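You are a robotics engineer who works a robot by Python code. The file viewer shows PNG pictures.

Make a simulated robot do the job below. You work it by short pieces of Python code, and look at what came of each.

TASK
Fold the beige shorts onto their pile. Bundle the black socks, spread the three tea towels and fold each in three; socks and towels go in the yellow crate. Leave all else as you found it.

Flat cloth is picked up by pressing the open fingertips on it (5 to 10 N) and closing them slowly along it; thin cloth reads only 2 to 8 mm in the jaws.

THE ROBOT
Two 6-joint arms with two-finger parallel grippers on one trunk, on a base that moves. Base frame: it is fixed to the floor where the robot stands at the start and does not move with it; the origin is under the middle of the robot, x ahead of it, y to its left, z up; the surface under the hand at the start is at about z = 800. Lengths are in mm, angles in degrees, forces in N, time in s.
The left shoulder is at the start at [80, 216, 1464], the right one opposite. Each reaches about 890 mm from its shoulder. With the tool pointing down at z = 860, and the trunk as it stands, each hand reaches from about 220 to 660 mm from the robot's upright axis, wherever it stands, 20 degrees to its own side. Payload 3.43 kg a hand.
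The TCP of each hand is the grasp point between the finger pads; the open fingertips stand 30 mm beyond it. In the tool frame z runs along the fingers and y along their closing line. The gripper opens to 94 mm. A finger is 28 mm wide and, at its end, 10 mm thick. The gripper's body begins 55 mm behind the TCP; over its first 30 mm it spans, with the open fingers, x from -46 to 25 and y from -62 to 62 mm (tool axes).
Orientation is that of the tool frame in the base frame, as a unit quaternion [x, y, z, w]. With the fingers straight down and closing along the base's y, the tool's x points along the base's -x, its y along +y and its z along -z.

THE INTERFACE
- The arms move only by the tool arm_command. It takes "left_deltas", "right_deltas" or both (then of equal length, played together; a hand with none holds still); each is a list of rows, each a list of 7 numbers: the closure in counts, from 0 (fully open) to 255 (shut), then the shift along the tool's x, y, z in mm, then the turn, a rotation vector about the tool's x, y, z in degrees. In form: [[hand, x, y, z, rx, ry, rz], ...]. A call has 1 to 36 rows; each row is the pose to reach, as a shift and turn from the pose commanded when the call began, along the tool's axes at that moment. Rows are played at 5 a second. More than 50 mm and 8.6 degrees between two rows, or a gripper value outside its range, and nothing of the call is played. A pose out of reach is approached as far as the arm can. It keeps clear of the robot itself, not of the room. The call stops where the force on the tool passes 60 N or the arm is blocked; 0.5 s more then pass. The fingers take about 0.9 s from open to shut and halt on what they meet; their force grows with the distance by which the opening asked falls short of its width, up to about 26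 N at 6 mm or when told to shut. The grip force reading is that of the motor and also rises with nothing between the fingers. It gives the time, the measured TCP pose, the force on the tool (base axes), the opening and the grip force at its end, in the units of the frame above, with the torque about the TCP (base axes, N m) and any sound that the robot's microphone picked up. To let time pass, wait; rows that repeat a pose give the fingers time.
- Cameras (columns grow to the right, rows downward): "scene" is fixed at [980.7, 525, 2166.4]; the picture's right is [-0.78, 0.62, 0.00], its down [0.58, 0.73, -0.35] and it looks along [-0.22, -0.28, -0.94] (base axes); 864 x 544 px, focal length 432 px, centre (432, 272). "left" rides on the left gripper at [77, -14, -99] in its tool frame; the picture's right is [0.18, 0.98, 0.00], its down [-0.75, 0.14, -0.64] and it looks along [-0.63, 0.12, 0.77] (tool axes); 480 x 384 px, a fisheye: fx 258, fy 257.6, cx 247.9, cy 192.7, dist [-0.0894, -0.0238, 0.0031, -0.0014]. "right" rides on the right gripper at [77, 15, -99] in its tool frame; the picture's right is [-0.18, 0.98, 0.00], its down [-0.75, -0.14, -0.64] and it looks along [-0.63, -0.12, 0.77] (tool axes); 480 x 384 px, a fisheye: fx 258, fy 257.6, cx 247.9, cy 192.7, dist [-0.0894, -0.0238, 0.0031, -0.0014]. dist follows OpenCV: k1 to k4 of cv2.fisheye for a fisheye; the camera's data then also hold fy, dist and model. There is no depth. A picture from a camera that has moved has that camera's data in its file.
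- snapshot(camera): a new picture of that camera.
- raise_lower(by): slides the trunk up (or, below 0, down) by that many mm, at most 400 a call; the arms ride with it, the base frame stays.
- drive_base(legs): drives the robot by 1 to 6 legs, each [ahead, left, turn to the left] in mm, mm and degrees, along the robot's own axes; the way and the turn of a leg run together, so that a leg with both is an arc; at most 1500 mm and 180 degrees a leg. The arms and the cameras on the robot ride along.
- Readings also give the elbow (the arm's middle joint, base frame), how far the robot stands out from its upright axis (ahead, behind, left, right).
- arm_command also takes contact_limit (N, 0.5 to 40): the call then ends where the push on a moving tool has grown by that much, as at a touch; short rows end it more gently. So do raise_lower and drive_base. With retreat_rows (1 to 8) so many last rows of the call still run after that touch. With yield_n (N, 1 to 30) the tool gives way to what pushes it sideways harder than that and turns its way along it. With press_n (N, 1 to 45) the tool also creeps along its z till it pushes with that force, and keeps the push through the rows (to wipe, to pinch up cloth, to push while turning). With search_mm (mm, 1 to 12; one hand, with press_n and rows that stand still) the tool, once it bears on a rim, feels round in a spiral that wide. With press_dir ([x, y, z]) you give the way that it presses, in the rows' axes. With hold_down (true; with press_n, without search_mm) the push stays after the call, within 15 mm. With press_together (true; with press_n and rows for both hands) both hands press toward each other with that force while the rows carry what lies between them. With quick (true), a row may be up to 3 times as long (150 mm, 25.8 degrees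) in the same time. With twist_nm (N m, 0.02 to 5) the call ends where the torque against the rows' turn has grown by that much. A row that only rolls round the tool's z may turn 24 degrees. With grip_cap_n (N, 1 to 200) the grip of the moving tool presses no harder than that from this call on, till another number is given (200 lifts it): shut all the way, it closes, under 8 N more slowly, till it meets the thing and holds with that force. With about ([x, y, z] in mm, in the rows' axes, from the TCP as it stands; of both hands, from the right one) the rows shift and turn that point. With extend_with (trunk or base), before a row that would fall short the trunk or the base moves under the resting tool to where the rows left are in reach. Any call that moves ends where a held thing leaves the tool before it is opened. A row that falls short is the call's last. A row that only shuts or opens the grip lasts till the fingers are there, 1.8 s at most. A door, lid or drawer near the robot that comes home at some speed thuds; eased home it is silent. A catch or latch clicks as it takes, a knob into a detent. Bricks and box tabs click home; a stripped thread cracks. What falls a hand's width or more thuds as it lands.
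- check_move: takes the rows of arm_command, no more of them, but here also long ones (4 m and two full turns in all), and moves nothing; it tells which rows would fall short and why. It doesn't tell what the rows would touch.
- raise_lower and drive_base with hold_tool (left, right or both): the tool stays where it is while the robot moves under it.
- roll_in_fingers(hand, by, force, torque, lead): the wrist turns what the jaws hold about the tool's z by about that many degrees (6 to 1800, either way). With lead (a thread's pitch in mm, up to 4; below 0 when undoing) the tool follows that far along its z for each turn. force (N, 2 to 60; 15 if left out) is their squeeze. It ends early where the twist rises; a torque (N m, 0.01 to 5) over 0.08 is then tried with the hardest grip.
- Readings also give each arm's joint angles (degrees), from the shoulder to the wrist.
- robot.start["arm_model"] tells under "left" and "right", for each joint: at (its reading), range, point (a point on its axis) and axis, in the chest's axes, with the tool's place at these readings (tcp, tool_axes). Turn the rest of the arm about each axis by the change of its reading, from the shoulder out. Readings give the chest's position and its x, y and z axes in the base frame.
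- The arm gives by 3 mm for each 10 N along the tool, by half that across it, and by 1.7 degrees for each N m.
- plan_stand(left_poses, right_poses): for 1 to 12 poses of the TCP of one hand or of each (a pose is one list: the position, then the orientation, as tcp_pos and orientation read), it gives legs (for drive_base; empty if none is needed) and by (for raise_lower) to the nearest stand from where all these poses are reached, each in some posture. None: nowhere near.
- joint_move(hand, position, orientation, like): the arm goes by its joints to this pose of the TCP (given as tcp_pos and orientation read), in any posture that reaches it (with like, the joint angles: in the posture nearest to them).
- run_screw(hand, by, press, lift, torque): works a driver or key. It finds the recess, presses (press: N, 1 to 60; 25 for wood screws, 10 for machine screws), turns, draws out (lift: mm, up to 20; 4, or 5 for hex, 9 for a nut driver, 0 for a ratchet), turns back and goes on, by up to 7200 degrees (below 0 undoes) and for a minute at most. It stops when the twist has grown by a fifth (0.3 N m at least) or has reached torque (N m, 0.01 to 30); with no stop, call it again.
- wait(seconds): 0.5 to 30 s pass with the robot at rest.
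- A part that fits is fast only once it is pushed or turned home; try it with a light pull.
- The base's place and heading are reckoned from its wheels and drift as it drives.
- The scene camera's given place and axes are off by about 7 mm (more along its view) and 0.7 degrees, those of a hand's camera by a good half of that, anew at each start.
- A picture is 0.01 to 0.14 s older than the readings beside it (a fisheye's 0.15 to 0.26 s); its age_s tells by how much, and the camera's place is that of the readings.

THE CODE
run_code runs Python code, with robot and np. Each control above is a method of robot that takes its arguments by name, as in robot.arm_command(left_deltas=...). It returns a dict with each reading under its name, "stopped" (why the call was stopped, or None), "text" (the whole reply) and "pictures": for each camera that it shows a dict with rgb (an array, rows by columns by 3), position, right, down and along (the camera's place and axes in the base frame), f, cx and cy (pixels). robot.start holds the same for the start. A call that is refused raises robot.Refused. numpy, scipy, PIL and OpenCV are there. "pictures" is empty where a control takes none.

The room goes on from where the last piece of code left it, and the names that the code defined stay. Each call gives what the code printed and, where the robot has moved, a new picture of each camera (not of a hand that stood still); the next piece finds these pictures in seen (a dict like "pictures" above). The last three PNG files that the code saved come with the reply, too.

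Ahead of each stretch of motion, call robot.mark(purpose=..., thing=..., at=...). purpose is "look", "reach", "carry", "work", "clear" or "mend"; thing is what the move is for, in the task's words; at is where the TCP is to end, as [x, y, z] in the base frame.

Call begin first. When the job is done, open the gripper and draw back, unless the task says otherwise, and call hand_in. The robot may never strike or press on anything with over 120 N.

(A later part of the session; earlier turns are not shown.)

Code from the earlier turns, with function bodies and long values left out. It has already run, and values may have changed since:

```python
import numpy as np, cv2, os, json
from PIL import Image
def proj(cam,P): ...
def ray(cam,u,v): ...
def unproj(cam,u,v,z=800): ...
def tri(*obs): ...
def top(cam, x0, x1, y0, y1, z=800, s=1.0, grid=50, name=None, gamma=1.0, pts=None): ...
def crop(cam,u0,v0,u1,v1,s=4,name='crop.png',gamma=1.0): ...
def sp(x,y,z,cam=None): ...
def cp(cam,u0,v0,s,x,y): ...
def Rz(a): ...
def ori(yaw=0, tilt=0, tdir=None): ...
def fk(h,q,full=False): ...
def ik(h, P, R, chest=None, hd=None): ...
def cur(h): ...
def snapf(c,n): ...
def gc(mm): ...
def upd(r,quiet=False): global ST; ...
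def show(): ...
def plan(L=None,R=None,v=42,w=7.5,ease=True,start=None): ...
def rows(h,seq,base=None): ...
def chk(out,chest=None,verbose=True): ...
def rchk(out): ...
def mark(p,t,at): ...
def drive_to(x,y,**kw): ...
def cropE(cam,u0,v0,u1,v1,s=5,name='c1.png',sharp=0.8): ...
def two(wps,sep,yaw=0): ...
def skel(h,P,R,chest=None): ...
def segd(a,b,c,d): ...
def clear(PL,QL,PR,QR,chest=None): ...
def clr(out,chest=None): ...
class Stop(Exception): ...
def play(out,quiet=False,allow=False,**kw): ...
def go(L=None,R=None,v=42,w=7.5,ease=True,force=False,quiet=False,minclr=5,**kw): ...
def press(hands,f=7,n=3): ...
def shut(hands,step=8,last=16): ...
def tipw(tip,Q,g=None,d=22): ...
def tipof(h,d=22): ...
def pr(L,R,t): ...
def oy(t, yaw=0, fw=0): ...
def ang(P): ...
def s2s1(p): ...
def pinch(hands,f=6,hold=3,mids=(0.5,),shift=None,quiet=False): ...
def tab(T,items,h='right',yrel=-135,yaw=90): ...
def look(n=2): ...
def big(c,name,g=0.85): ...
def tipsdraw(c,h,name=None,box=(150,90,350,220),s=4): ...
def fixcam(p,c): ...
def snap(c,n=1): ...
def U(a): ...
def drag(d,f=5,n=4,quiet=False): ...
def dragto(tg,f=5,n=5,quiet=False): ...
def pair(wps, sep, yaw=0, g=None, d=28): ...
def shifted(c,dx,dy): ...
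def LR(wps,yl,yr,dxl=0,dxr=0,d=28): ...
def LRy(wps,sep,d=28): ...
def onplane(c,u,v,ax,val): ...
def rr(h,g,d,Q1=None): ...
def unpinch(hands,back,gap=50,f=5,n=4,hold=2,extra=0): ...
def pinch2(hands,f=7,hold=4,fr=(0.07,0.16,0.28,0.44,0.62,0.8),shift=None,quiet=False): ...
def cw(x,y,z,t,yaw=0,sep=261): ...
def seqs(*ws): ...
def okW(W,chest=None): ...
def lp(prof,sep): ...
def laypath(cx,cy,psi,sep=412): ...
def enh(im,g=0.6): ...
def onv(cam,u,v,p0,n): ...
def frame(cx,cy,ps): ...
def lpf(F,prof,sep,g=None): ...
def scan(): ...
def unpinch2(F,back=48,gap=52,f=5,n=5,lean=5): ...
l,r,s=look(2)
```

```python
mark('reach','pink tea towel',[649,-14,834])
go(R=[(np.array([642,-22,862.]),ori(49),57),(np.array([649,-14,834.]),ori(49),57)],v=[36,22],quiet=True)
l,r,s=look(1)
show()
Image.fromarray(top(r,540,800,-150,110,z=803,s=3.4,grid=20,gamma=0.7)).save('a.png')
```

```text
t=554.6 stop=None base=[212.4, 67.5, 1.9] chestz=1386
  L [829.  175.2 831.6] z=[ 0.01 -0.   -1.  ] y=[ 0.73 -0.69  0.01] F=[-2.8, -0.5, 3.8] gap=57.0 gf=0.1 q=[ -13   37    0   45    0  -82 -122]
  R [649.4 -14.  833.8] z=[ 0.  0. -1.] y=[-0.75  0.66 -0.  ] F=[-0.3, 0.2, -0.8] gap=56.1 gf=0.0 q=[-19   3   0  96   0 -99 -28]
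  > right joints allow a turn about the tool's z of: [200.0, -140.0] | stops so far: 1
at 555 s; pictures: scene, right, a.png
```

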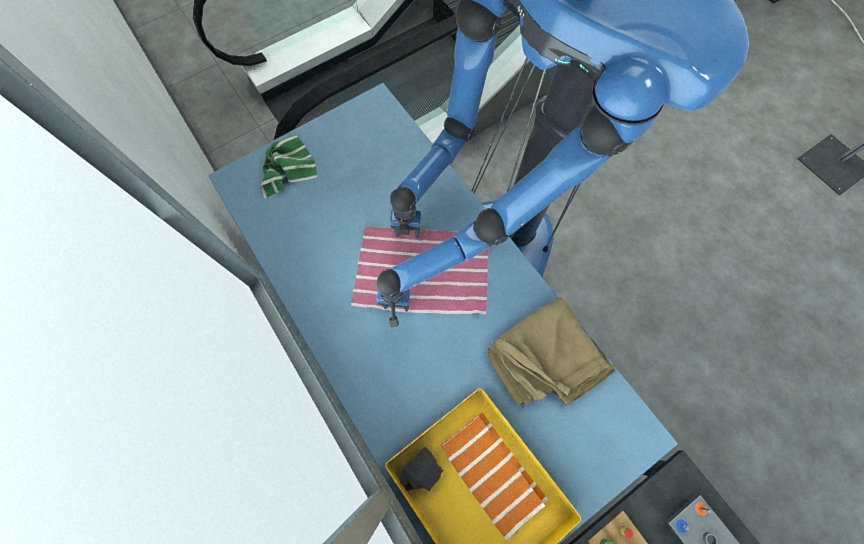

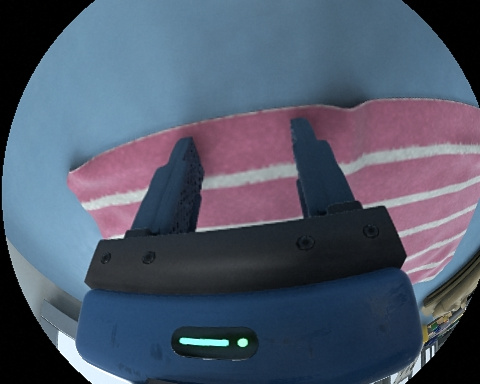

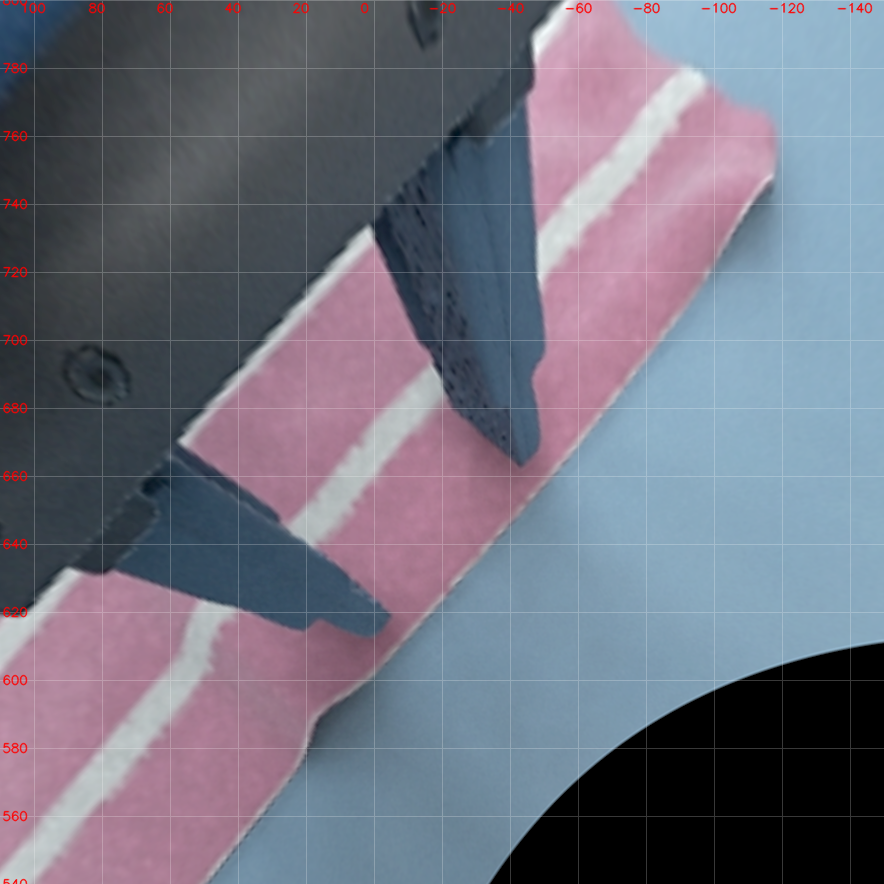

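```python
mark('work','fold pink tea towel',[639,-5,832])
pinch2(['left','right'],f=7,shift={'left':(-10.3,9.5),'right':(-10.5,9.2)})
l,r,s=look(1)
Image.fromarray(np.hstack([top(l,700,980,40,320,z=803,s=2.8,grid=20,gamma=0.8),top(r,520,800,-160,120,z=803,s=2.8,grid=20,gamma=0.7)])).save('a.png')
```

```text
t=557.3 stop=None base=[212.5, 67.4, 1.9] chestz=1386
  L [820.3 184.6 831.6] z=[ 0.01 -0.   -1.  ] y=[ 0.73 -0.69  0.01] F=[0.9, -0.2, 6.0] gap=6.8 gf=5.2 q=[ -12   34    0   50    0  -84 -123]
  R [640.2  -5.4 831.9] z=[ 0.01  0.   -1.  ] y=[-0.75  0.66 -0.  ] F=[0.0, -1.9, 5.2] gap=2.9 gf=5.0 q=[-20   2   0  96   0 -98 -26]
  > left joints allow a turn about the tool's z of: [50.0, -290.0] | right joints allow a turn about the tool's z of: [190.0, -140.0] | stops so far: 1
at 557 s; pictures: scene, right, left, a.png
```

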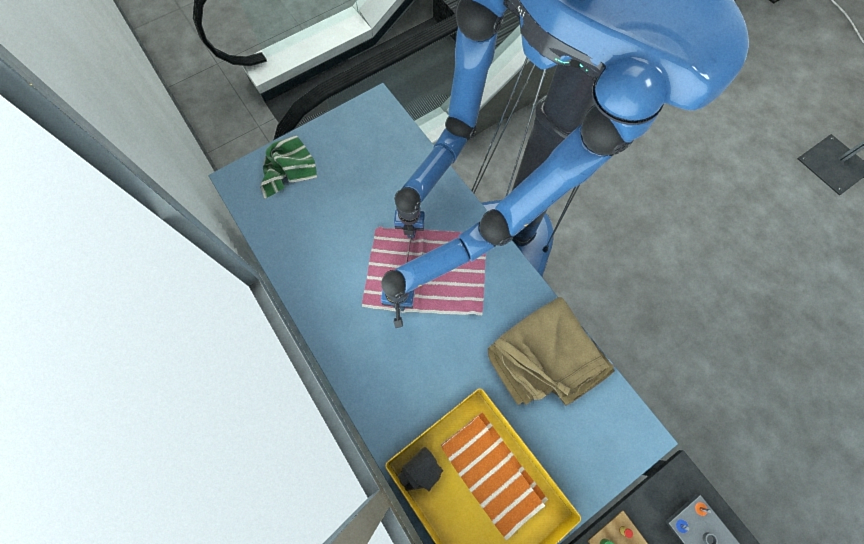

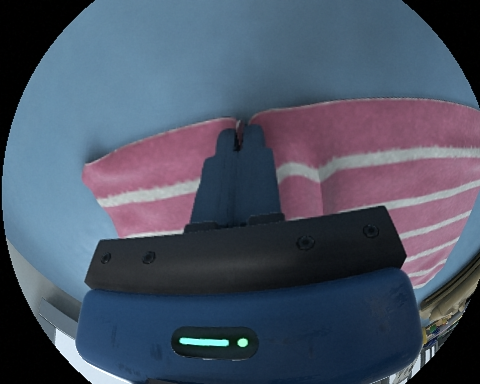

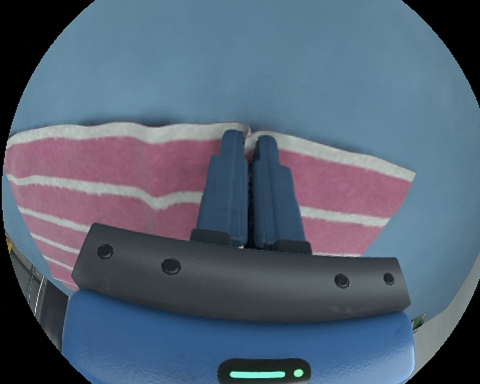

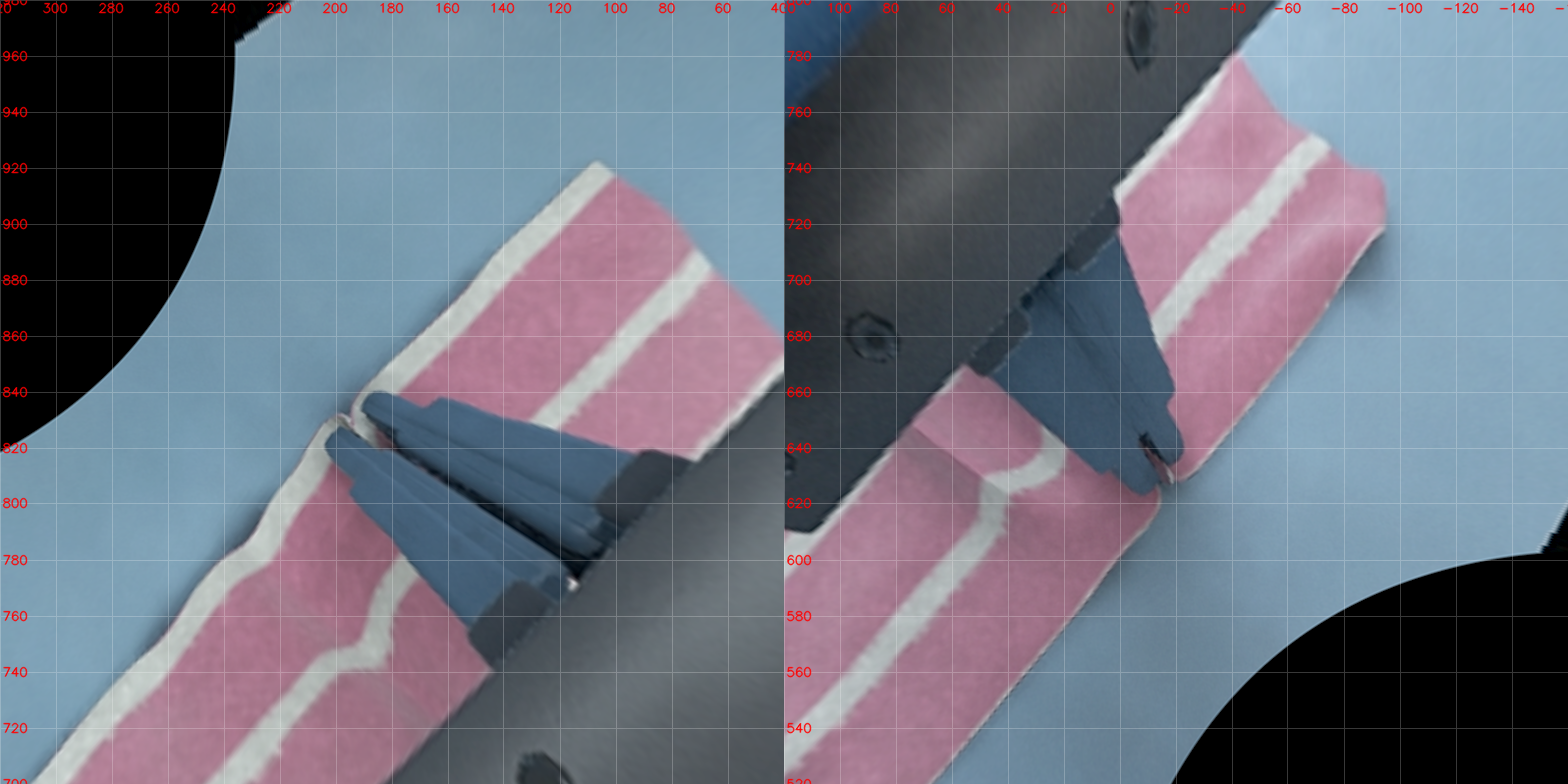

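```python
l=snap('left',6)
Image.fromarray(cv2.resize(enh(l['rgb'][100:230,190:320],0.6),None,fx=7,fy=7,interpolation=cv2.INTER_CUBIC)).save('a.png')
rr_=robot.snapshot(camera='left'); print(rr_['text'][:600])
```

```text
taken
at 557 s; pictures: a.png
```

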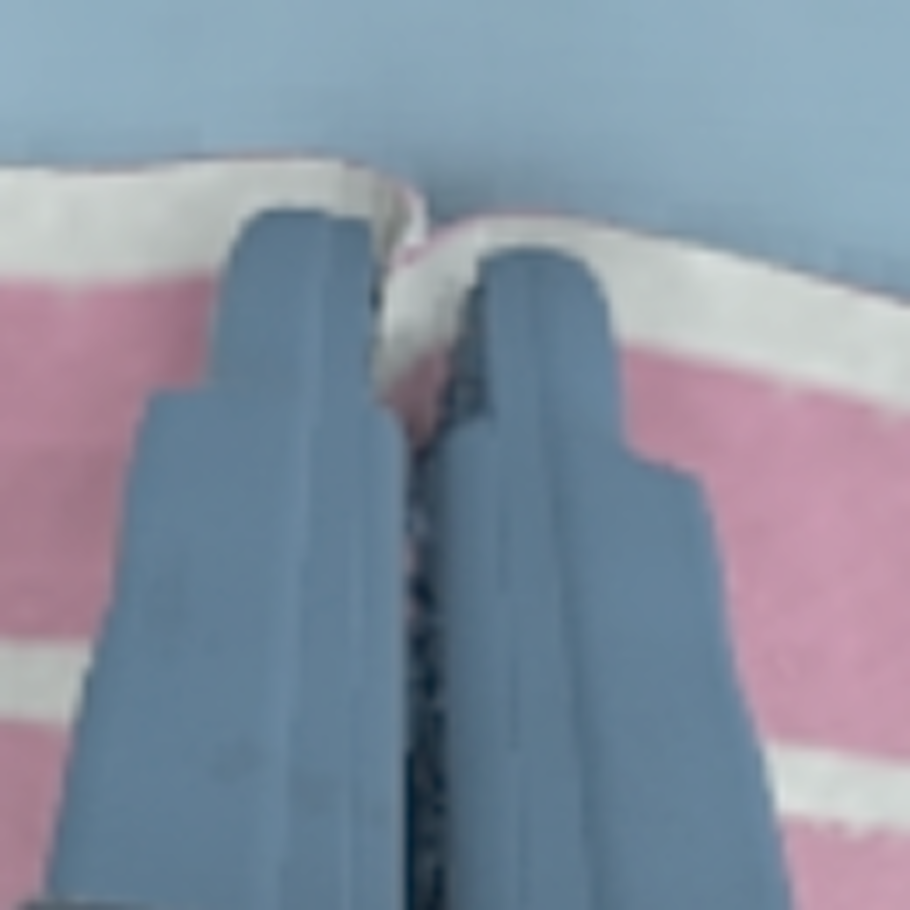

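```python
mark('mend','pink tea towel',[820,185,832])
unpinch(['left'],{'left':(9,-8)},gap=54,f=6,n=4,hold=1,extra=0)
l=snap('left',1)
A=cv2.resize(enh(l['rgb'][80:250,130:400],0.7),None,fx=3,fy=3,interpolation=cv2.INTER_CUBIC)
pinch2(['left'],f=7,hold=1,shift={'left':(-9,8)})
l=snap('left',2)
B=cv2.resize(enh(l['rgb'][80:250,130:400],0.7),None,fx=3,fy=3,interpolation=cv2.INTER_CUBIC)
Image.fromarray(np.vstack([A,B])).save('a.png')
```

```text
t=560.9 stop=None base=[212.5, 67.4, 1.9] chestz=1386
  L [820.3 184.3 831.6] z=[ 0.01 -0.   -1.  ] y=[ 0.73 -0.69  0.01] F=[0.5, -1.5, 7.0] gap=2.6 gf=21.4 q=[ -12   34    0   50    0  -84 -123]
  R [639.8  -5.  831.9] z=[ 0.01  0.   -1.  ] y=[-0.75  0.66 -0.  ] F=[-0.9, -1.0, 5.8] gap=2.9 gf=5.1 q=[-20   2   0  96   0 -98 -26]
  > left joints allow a turn about the tool's z of: [50.0, -290.0] | stops so far: 1
at 561 s; pictures: scene, left, a.png
```

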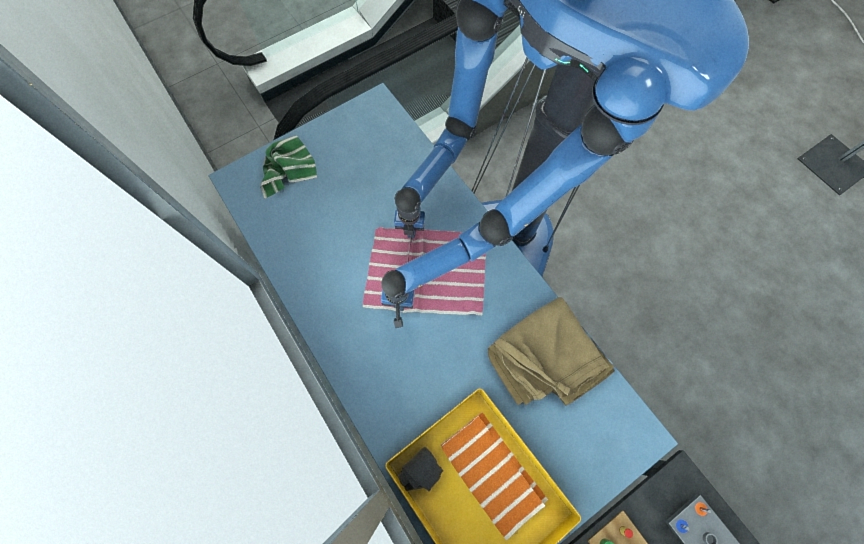

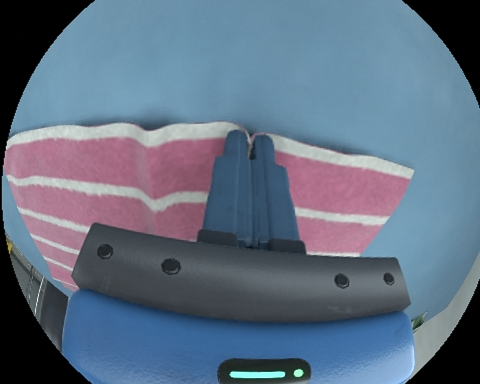

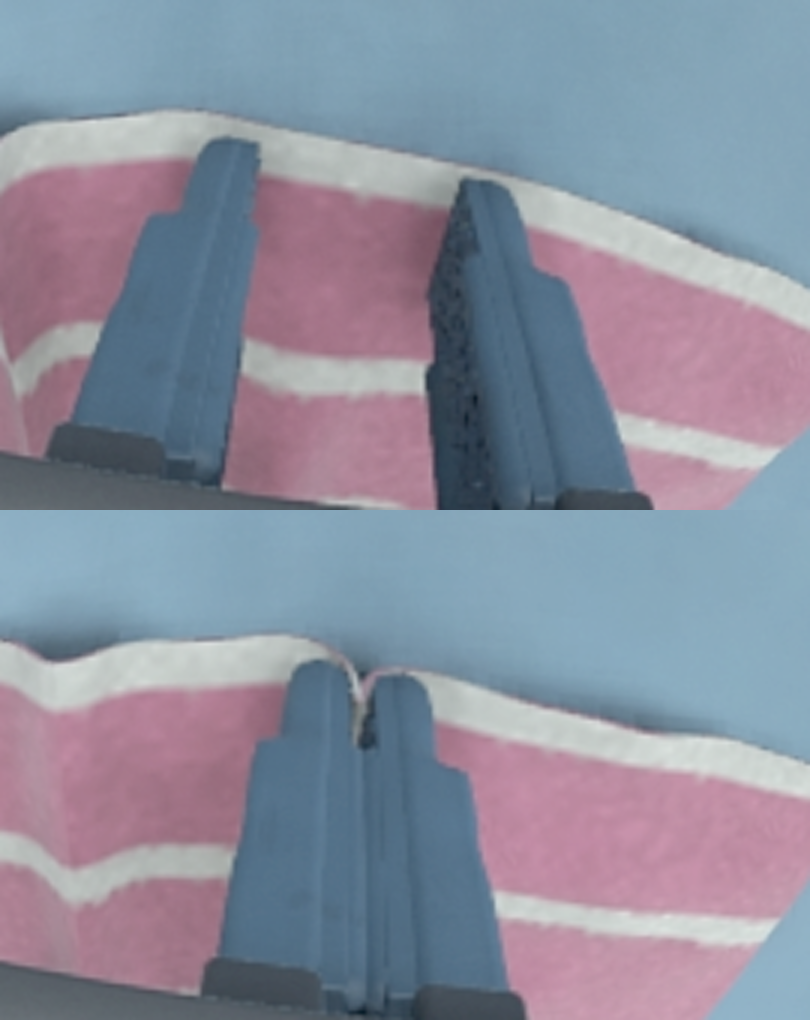

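```python
mark('carry','pink tea towel',[790,180,1226])
W=seqs(cw(730,90,865,7,-43,261),cw(750,112,1020,32,-28,261),cw(812,180,1210,55,0,261))
go(**W,v=38,w=7,quiet=True)
show()
l,r,s=look(1)
Image.fromarray(np.hstack([cv2.resize(enh(l['rgb'],.8),None,fx=1.7,fy=1.7,interpolation=cv2.INTER_CUBIC),cv2.resize(enh(r['rgb'],.8),None,fx=1.7,fy=1.7,interpolation=cv2.INTER_CUBIC)])).save('b.png')
Image.fromarray(cv2.resize(s['rgb'][180:380,280:520],None,fx=4.5,fy=4.5,interpolation=cv2.INTER_CUBIC)).save('a.png')
```

```text
t=564.2 stop=None base=[212.4, 67.4, 1.9] chestz=1386
  L [ 789.7  310.2 1222.9] z=[ 0.81  0.   -0.58] y=[ 0.58 -0.    0.81] F=[2.0, -0.4, -2.3] gap=2.6 gf=21.3 q=[   2   23    0  133    4 -101  -92]
  R [ 789.9   50.6 1221.3] z=[ 0.82 -0.   -0.58] y=[-0.58 -0.   -0.82] F=[0.4, 0.0, 1.3] gap=2.9 gf=5.2 q=[ -29   27    0  125  -26 -100  -75]
  > left joints allow a turn about the tool's z of: [80.0, -260.0] | right joints allow a turn about the tool's z of: [240.0, -90.0] | stops so far: 1
at 565 s; pictures: scene, right, left, b.png, a.png
```

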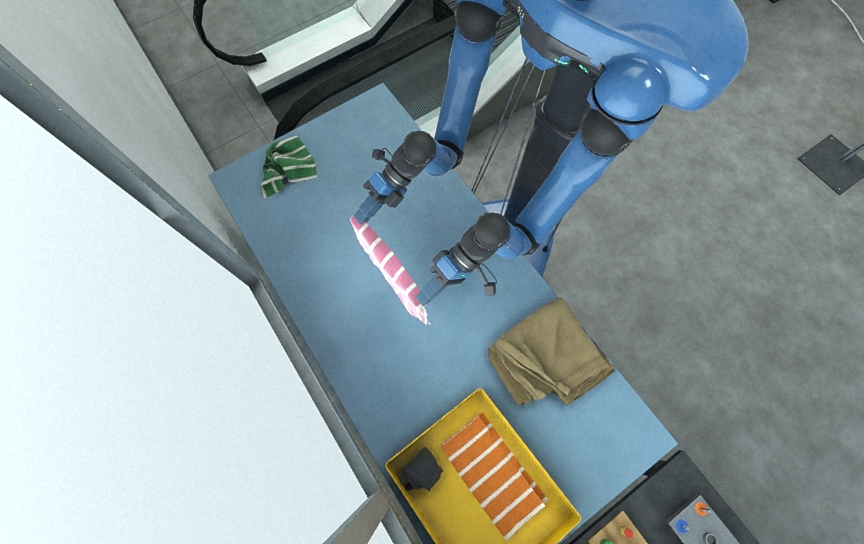

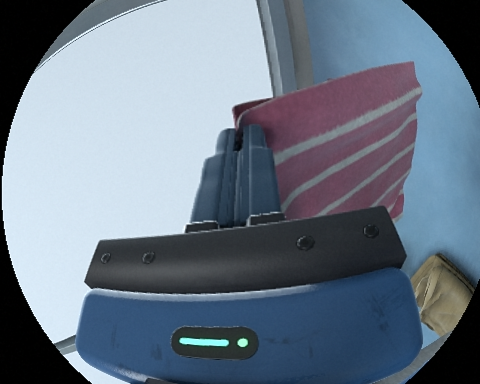

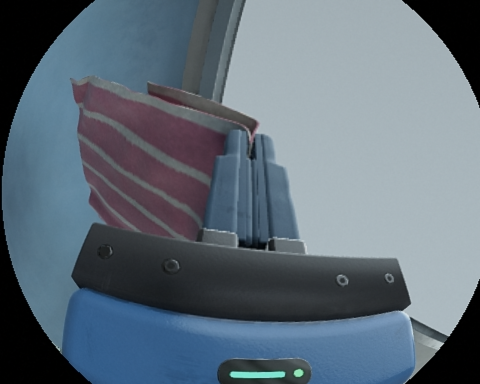

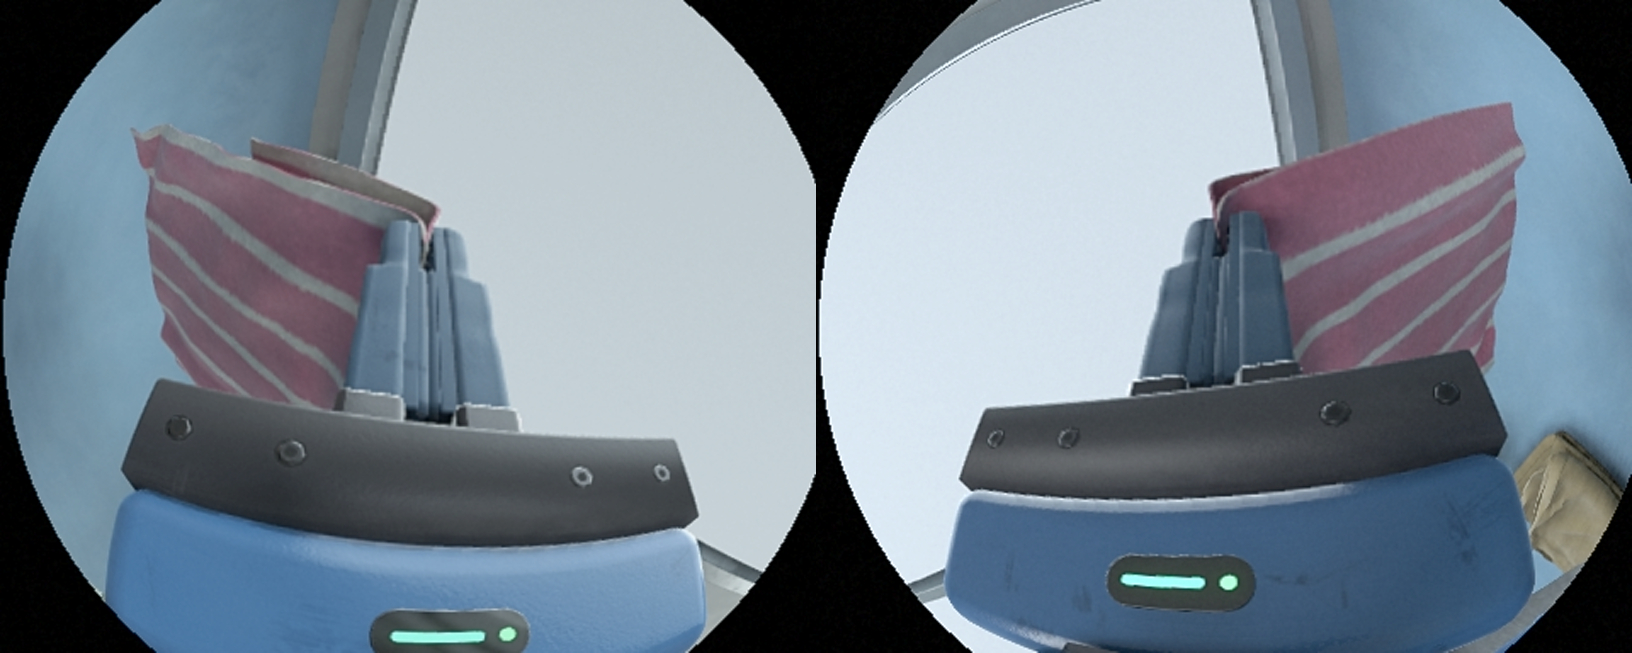

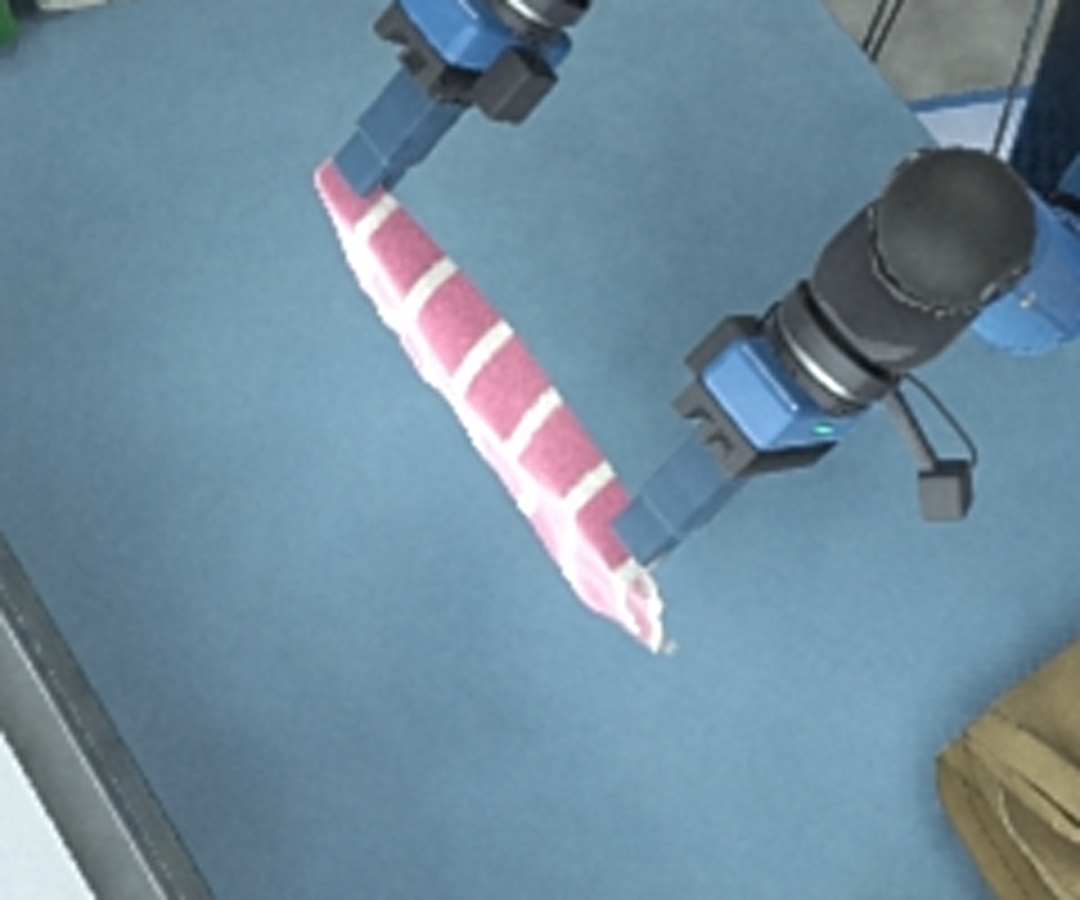

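```python
mark('carry','pink tea towel',[828,730,1226])
drive_to(250,618)
l,r,s=look(2)
Image.fromarray(np.hstack([top(l,700,1180,480,1020,z=885,s=1.45,grid=50,gamma=0.8),top(r,700,1180,480,1020,z=885,s=1.45,grid=50,gamma=0.8)])).save('a.png')
Image.fromarray(np.hstack([top(l,700,1180,480,1020,z=812,s=1.45,grid=50,gamma=0.8),top(r,700,1180,480,1020,z=812,s=1.45,grid=50,gamma=0.8)])).save('b.png')
```

```text
t=568.6 stop=None base=[253.6, 602.2, 0.3] chestz=1386
  L [ 834.3  835.3 1222.3] z=[ 0.81 -0.02 -0.58] y=[ 0.58 -0.01  0.81] F=[2.1, -0.5, -2.6] gap=2.6 gf=22.5 q=[   2   23    0  133    4 -101  -92]
  R [ 828.8  576.1 1221.6] z=[ 0.82 -0.02 -0.58] y=[-0.58  0.01 -0.82] F=[2.4, 2.7, 0.8] gap=2.9 gf=5.5 q=[ -29   27    0  125  -26 -100  -75]
  > stops so far: 1
at 569 s; pictures: scene, right, left, a.png, b.png
```

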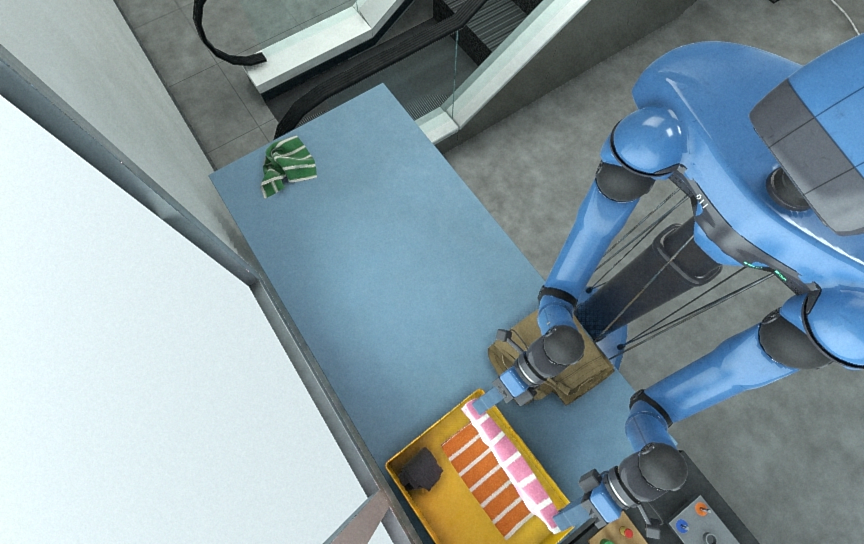

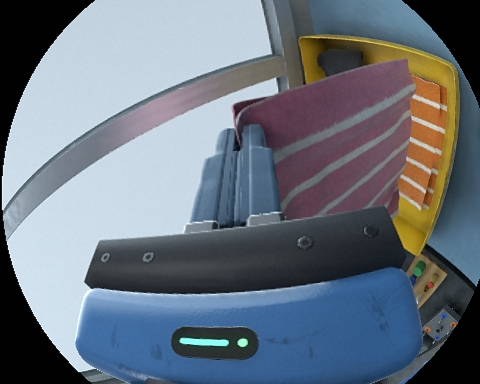

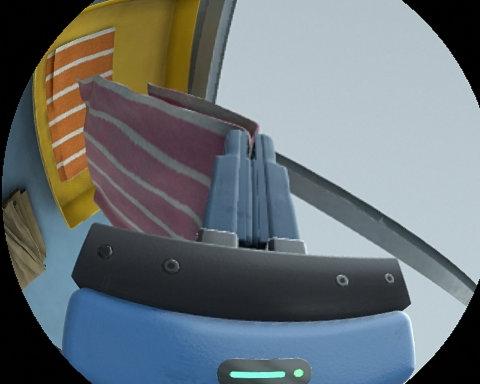

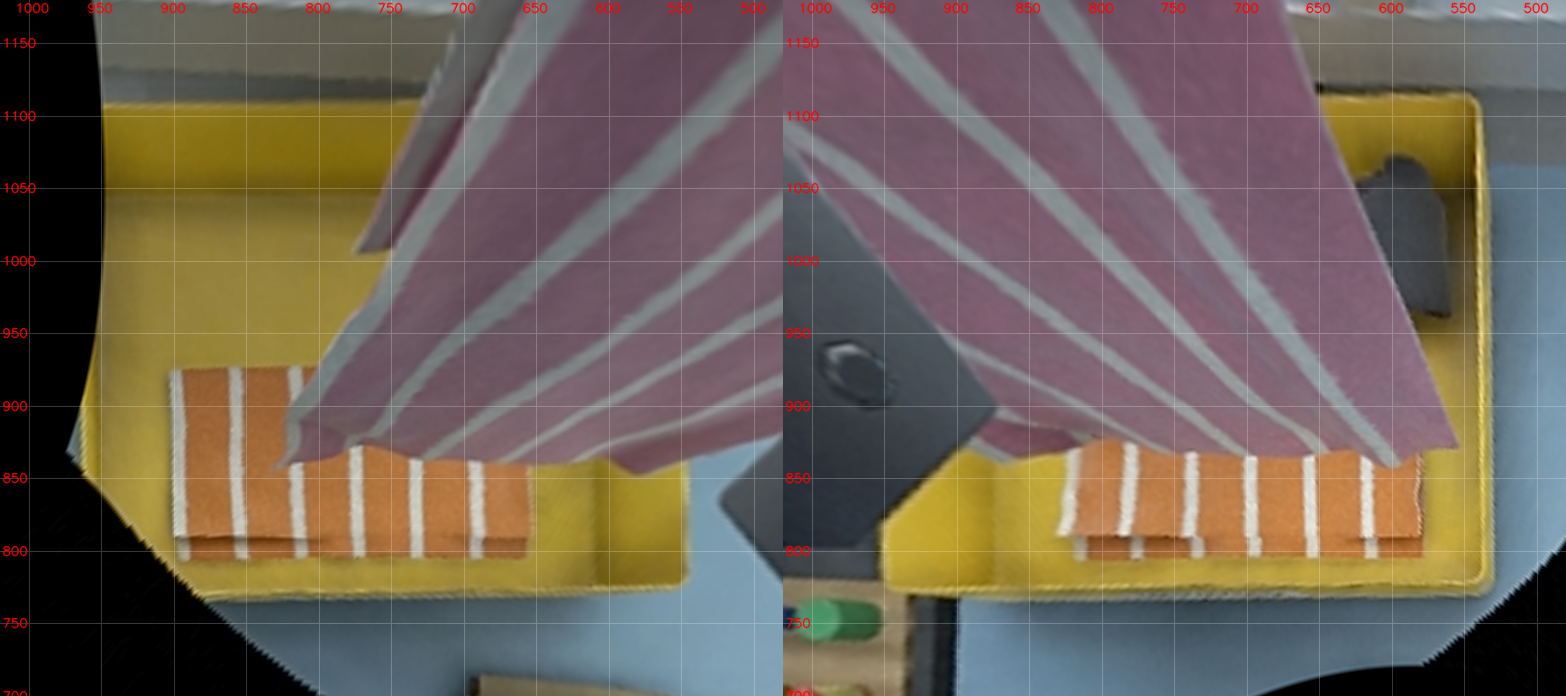

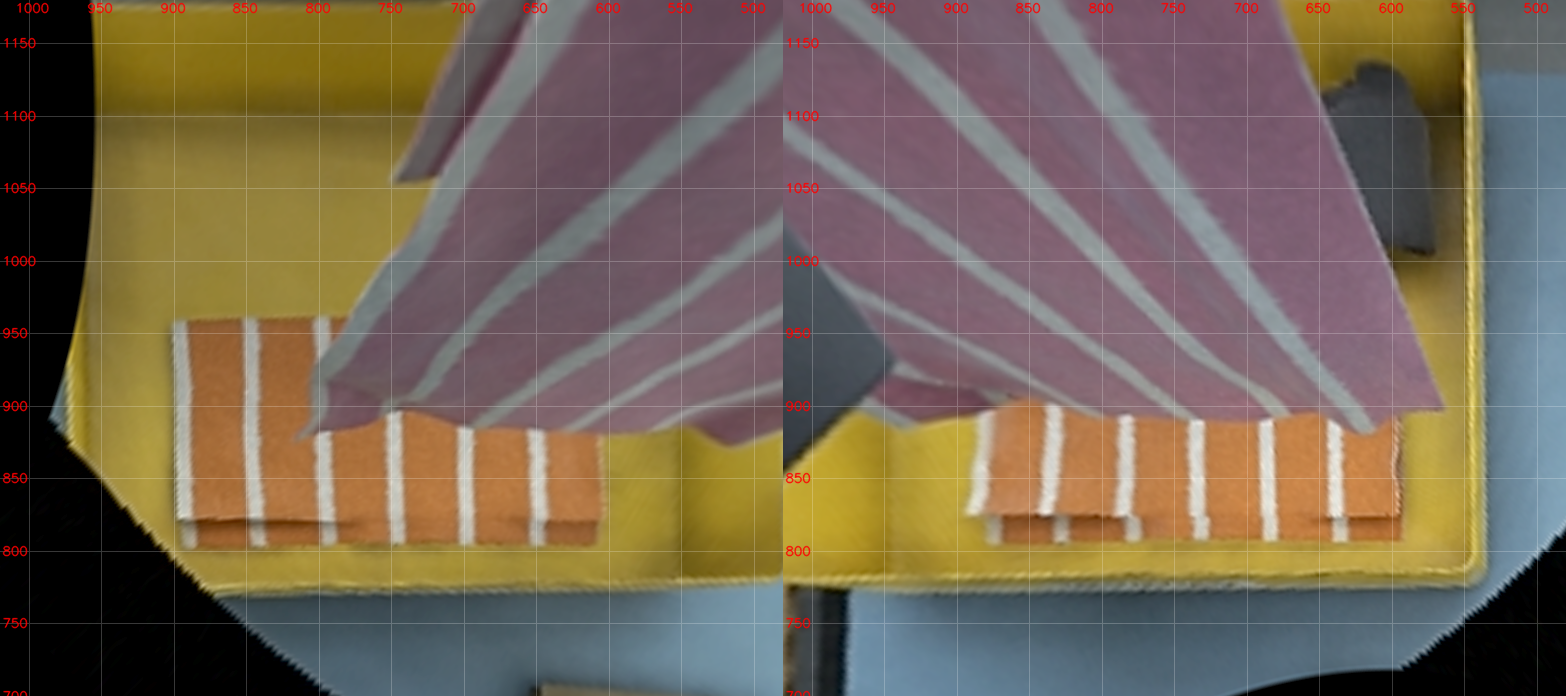

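```python
xe=829; yc=747
mark('work','fold pink tea towel',[xe+140,yc,980])
W=pair([(xe-2,yc-4,1172,51),(xe-7,yc,1140,48),(xe-3,yc,1114,45),(xe+35,yc,1094,43),(xe+100,yc,1030,37),(xe+152,yc,957,29)],261)
go(**W,v=[30,22,16,20,28,28],quiet=True)
show()
l,r,s=look(2)
Image.fromarray(np.hstack([top(l,740,1120,540,960,z=818,s=1.85,grid=20,gamma=0.8),top(r,740,1120,540,960,z=818,s=1.85,grid=20,gamma=0.8)])).save('a.png')
Image.fromarray(np.hstack([cv2.resize(enh(l['rgb'],.8),None,fx=1.7,fy=1.7,interpolation=cv2.INTER_CUBIC),cv2.resize(enh(r['rgb'],.8),None,fx=1.7,fy=1.7,interpolation=cv2.INTER_CUBIC)])).save('b.png')
```

```text
t=572.6 stop=None base=[253.6, 602.1, 0.3] chestz=1386
  L [967.2 876.2 981.4] z=[ 0.49  0.   -0.87] y=[0.87 0.   0.49] F=[1.0, 1.6, -2.1] gap=2.6 gf=21.7 q=[  5  33   0  74   3 -78 -96]
  R [966.8 614.9 981.7] z=[ 0.49 -0.   -0.87] y=[-0.87  0.   -0.49] F=[1.2, -0.2, -1.0] gap=2.9 gf=5.1 q=[-22  40   0  62 -11 -75 -66]
  > left joints allow a turn about the tool's z of: [70.0, -260.0] | right joints allow a turn about the tool's z of: [230.0, -100.0] | stops so far: 1
at 573 s; pictures: scene, right, left, a.png, b.png
```

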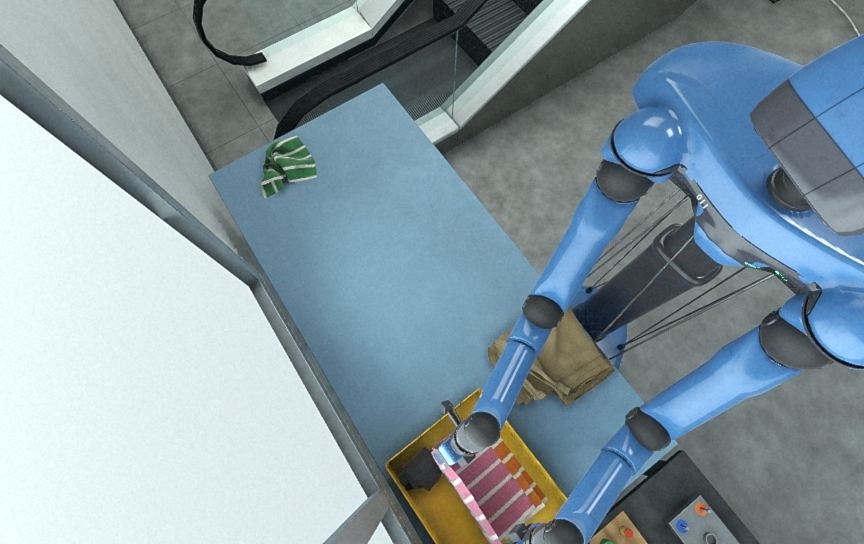

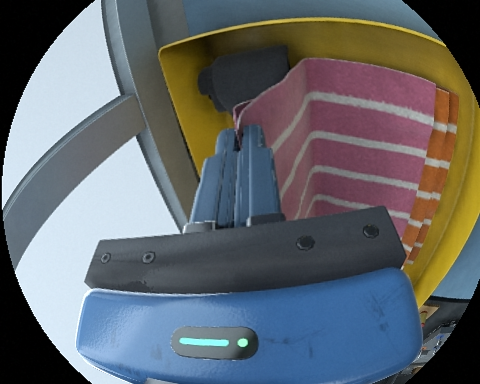

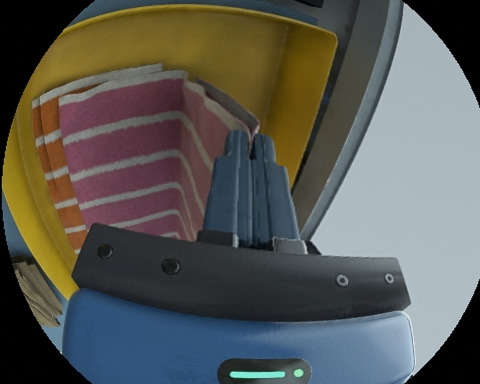

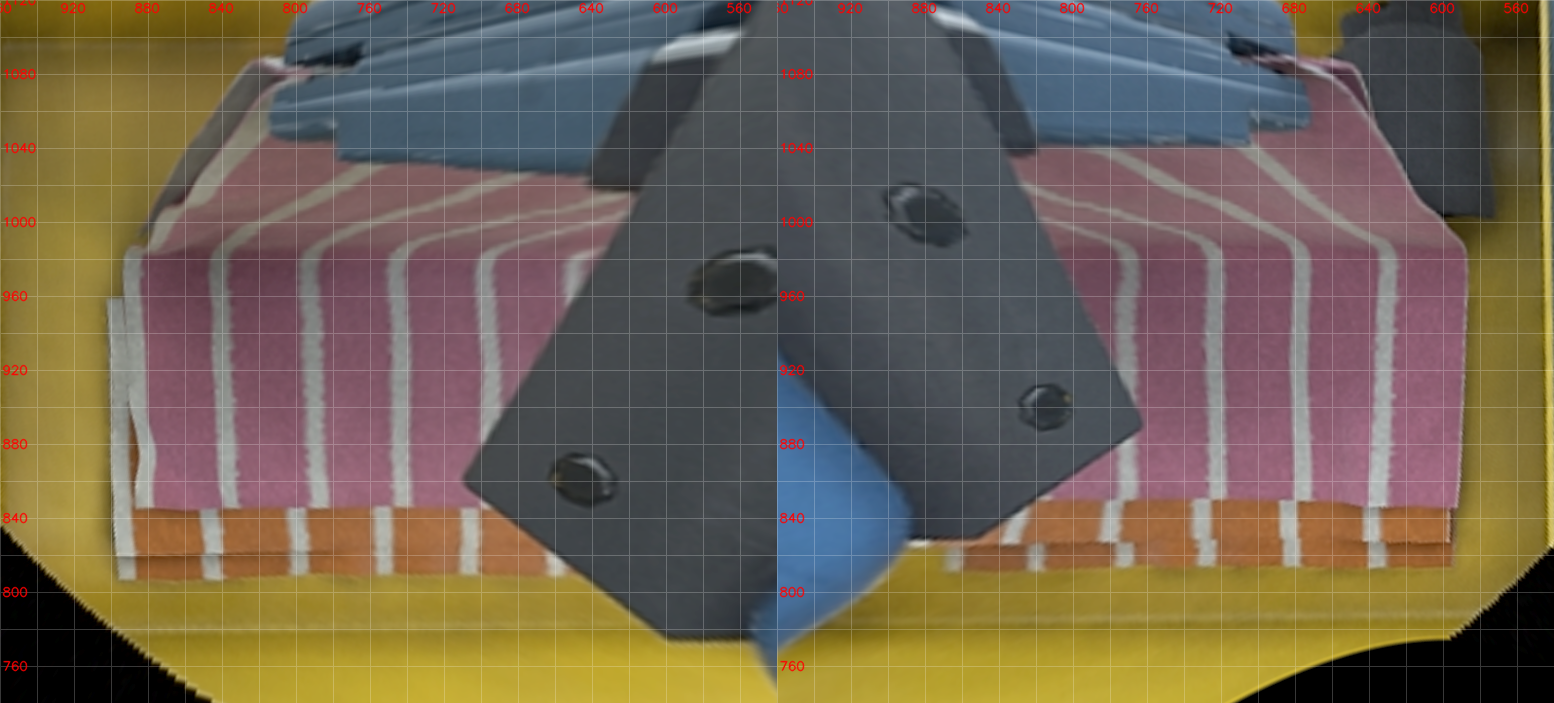

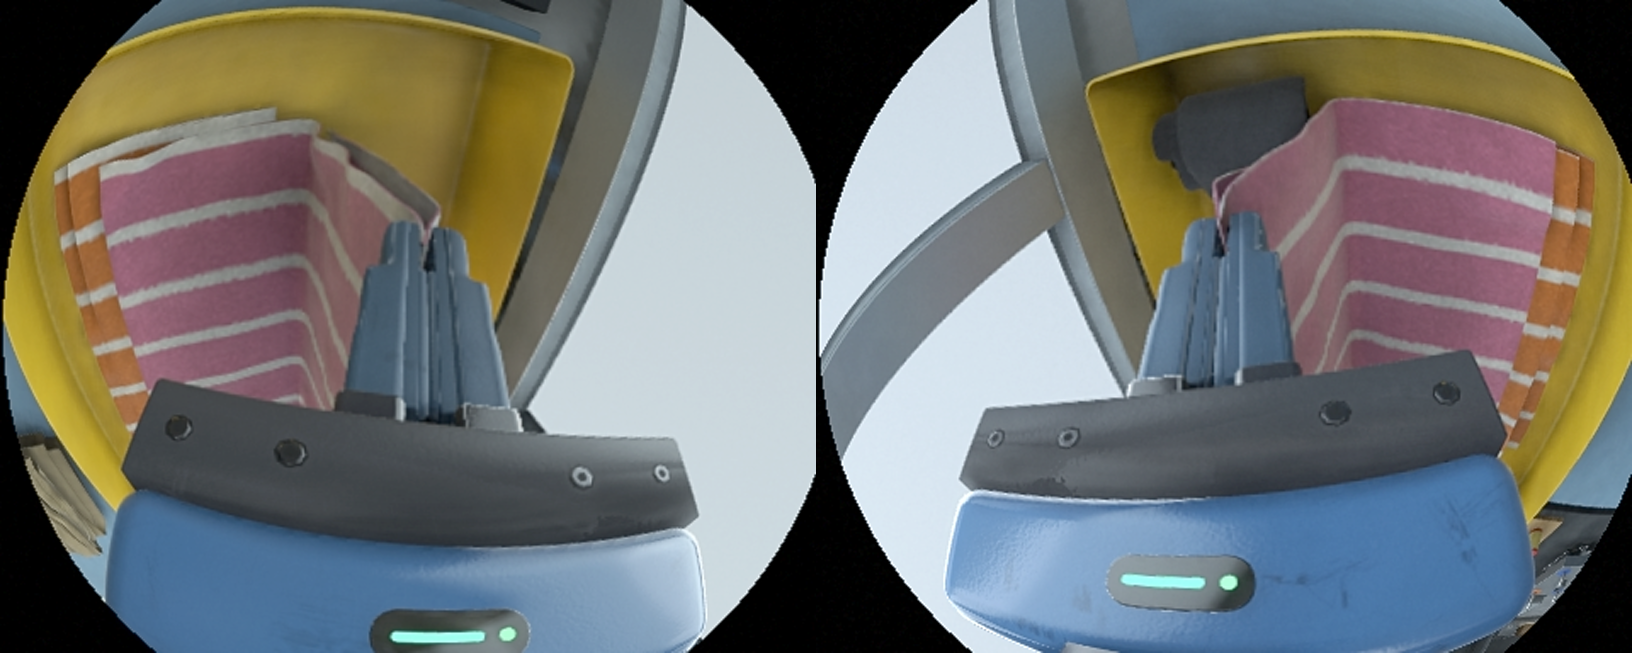

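```python
W=pair([(986,yc,946,27),(960,yc,915,22),(917,yc,871,15),(872,yc,836,9)],261)
go(**W,v=[18,24,26,22],quiet=True)
show()
l,r,s=look(2)
Image.fromarray(np.hstack([top(l,740,1120,540,960,z=822,s=1.85,grid=20,gamma=0.8),top(r,740,1120,540,960,z=822,s=1.85,grid=20,gamma=0.8)])).save('a.png')
Image.fromarray(np.hstack([cv2.resize(enh(l['rgb'],.8),None,fx=1.7,fy=1.7,interpolation=cv2.INTER_CUBIC),cv2.resize(enh(r['rgb'],.8),None,fx=1.7,fy=1.7,interpolation=cv2.INTER_CUBIC)])).save('b.png')
```

```text
t=575.7 stop=None base=[253.6, 602.1, 0.3] chestz=1386
  L [866.7 877.5 864.6] z=[ 0.15 -0.   -0.99] y=[0.99 0.   0.15] F=[-0.1, 0.9, 0.3] gap=2.6 gf=21.3 q=[  6  26   0  69   1 -86 -96]
  R [867.2 616.6 864.2] z=[ 0.15  0.   -0.99] y=[-0.99  0.   -0.15] F=[0.2, 0.9, 0.7] gap=2.9 gf=4.8 q=[-24  34   0  55  -4 -81 -65]
  > left joints allow a turn about the tool's z of: [70.0, -260.0] | right joints allow a turn about the tool's z of: [230.0, -100.0] | stops so far: 1
at 576 s; pictures: scene, right, left, a.png, b.png
```

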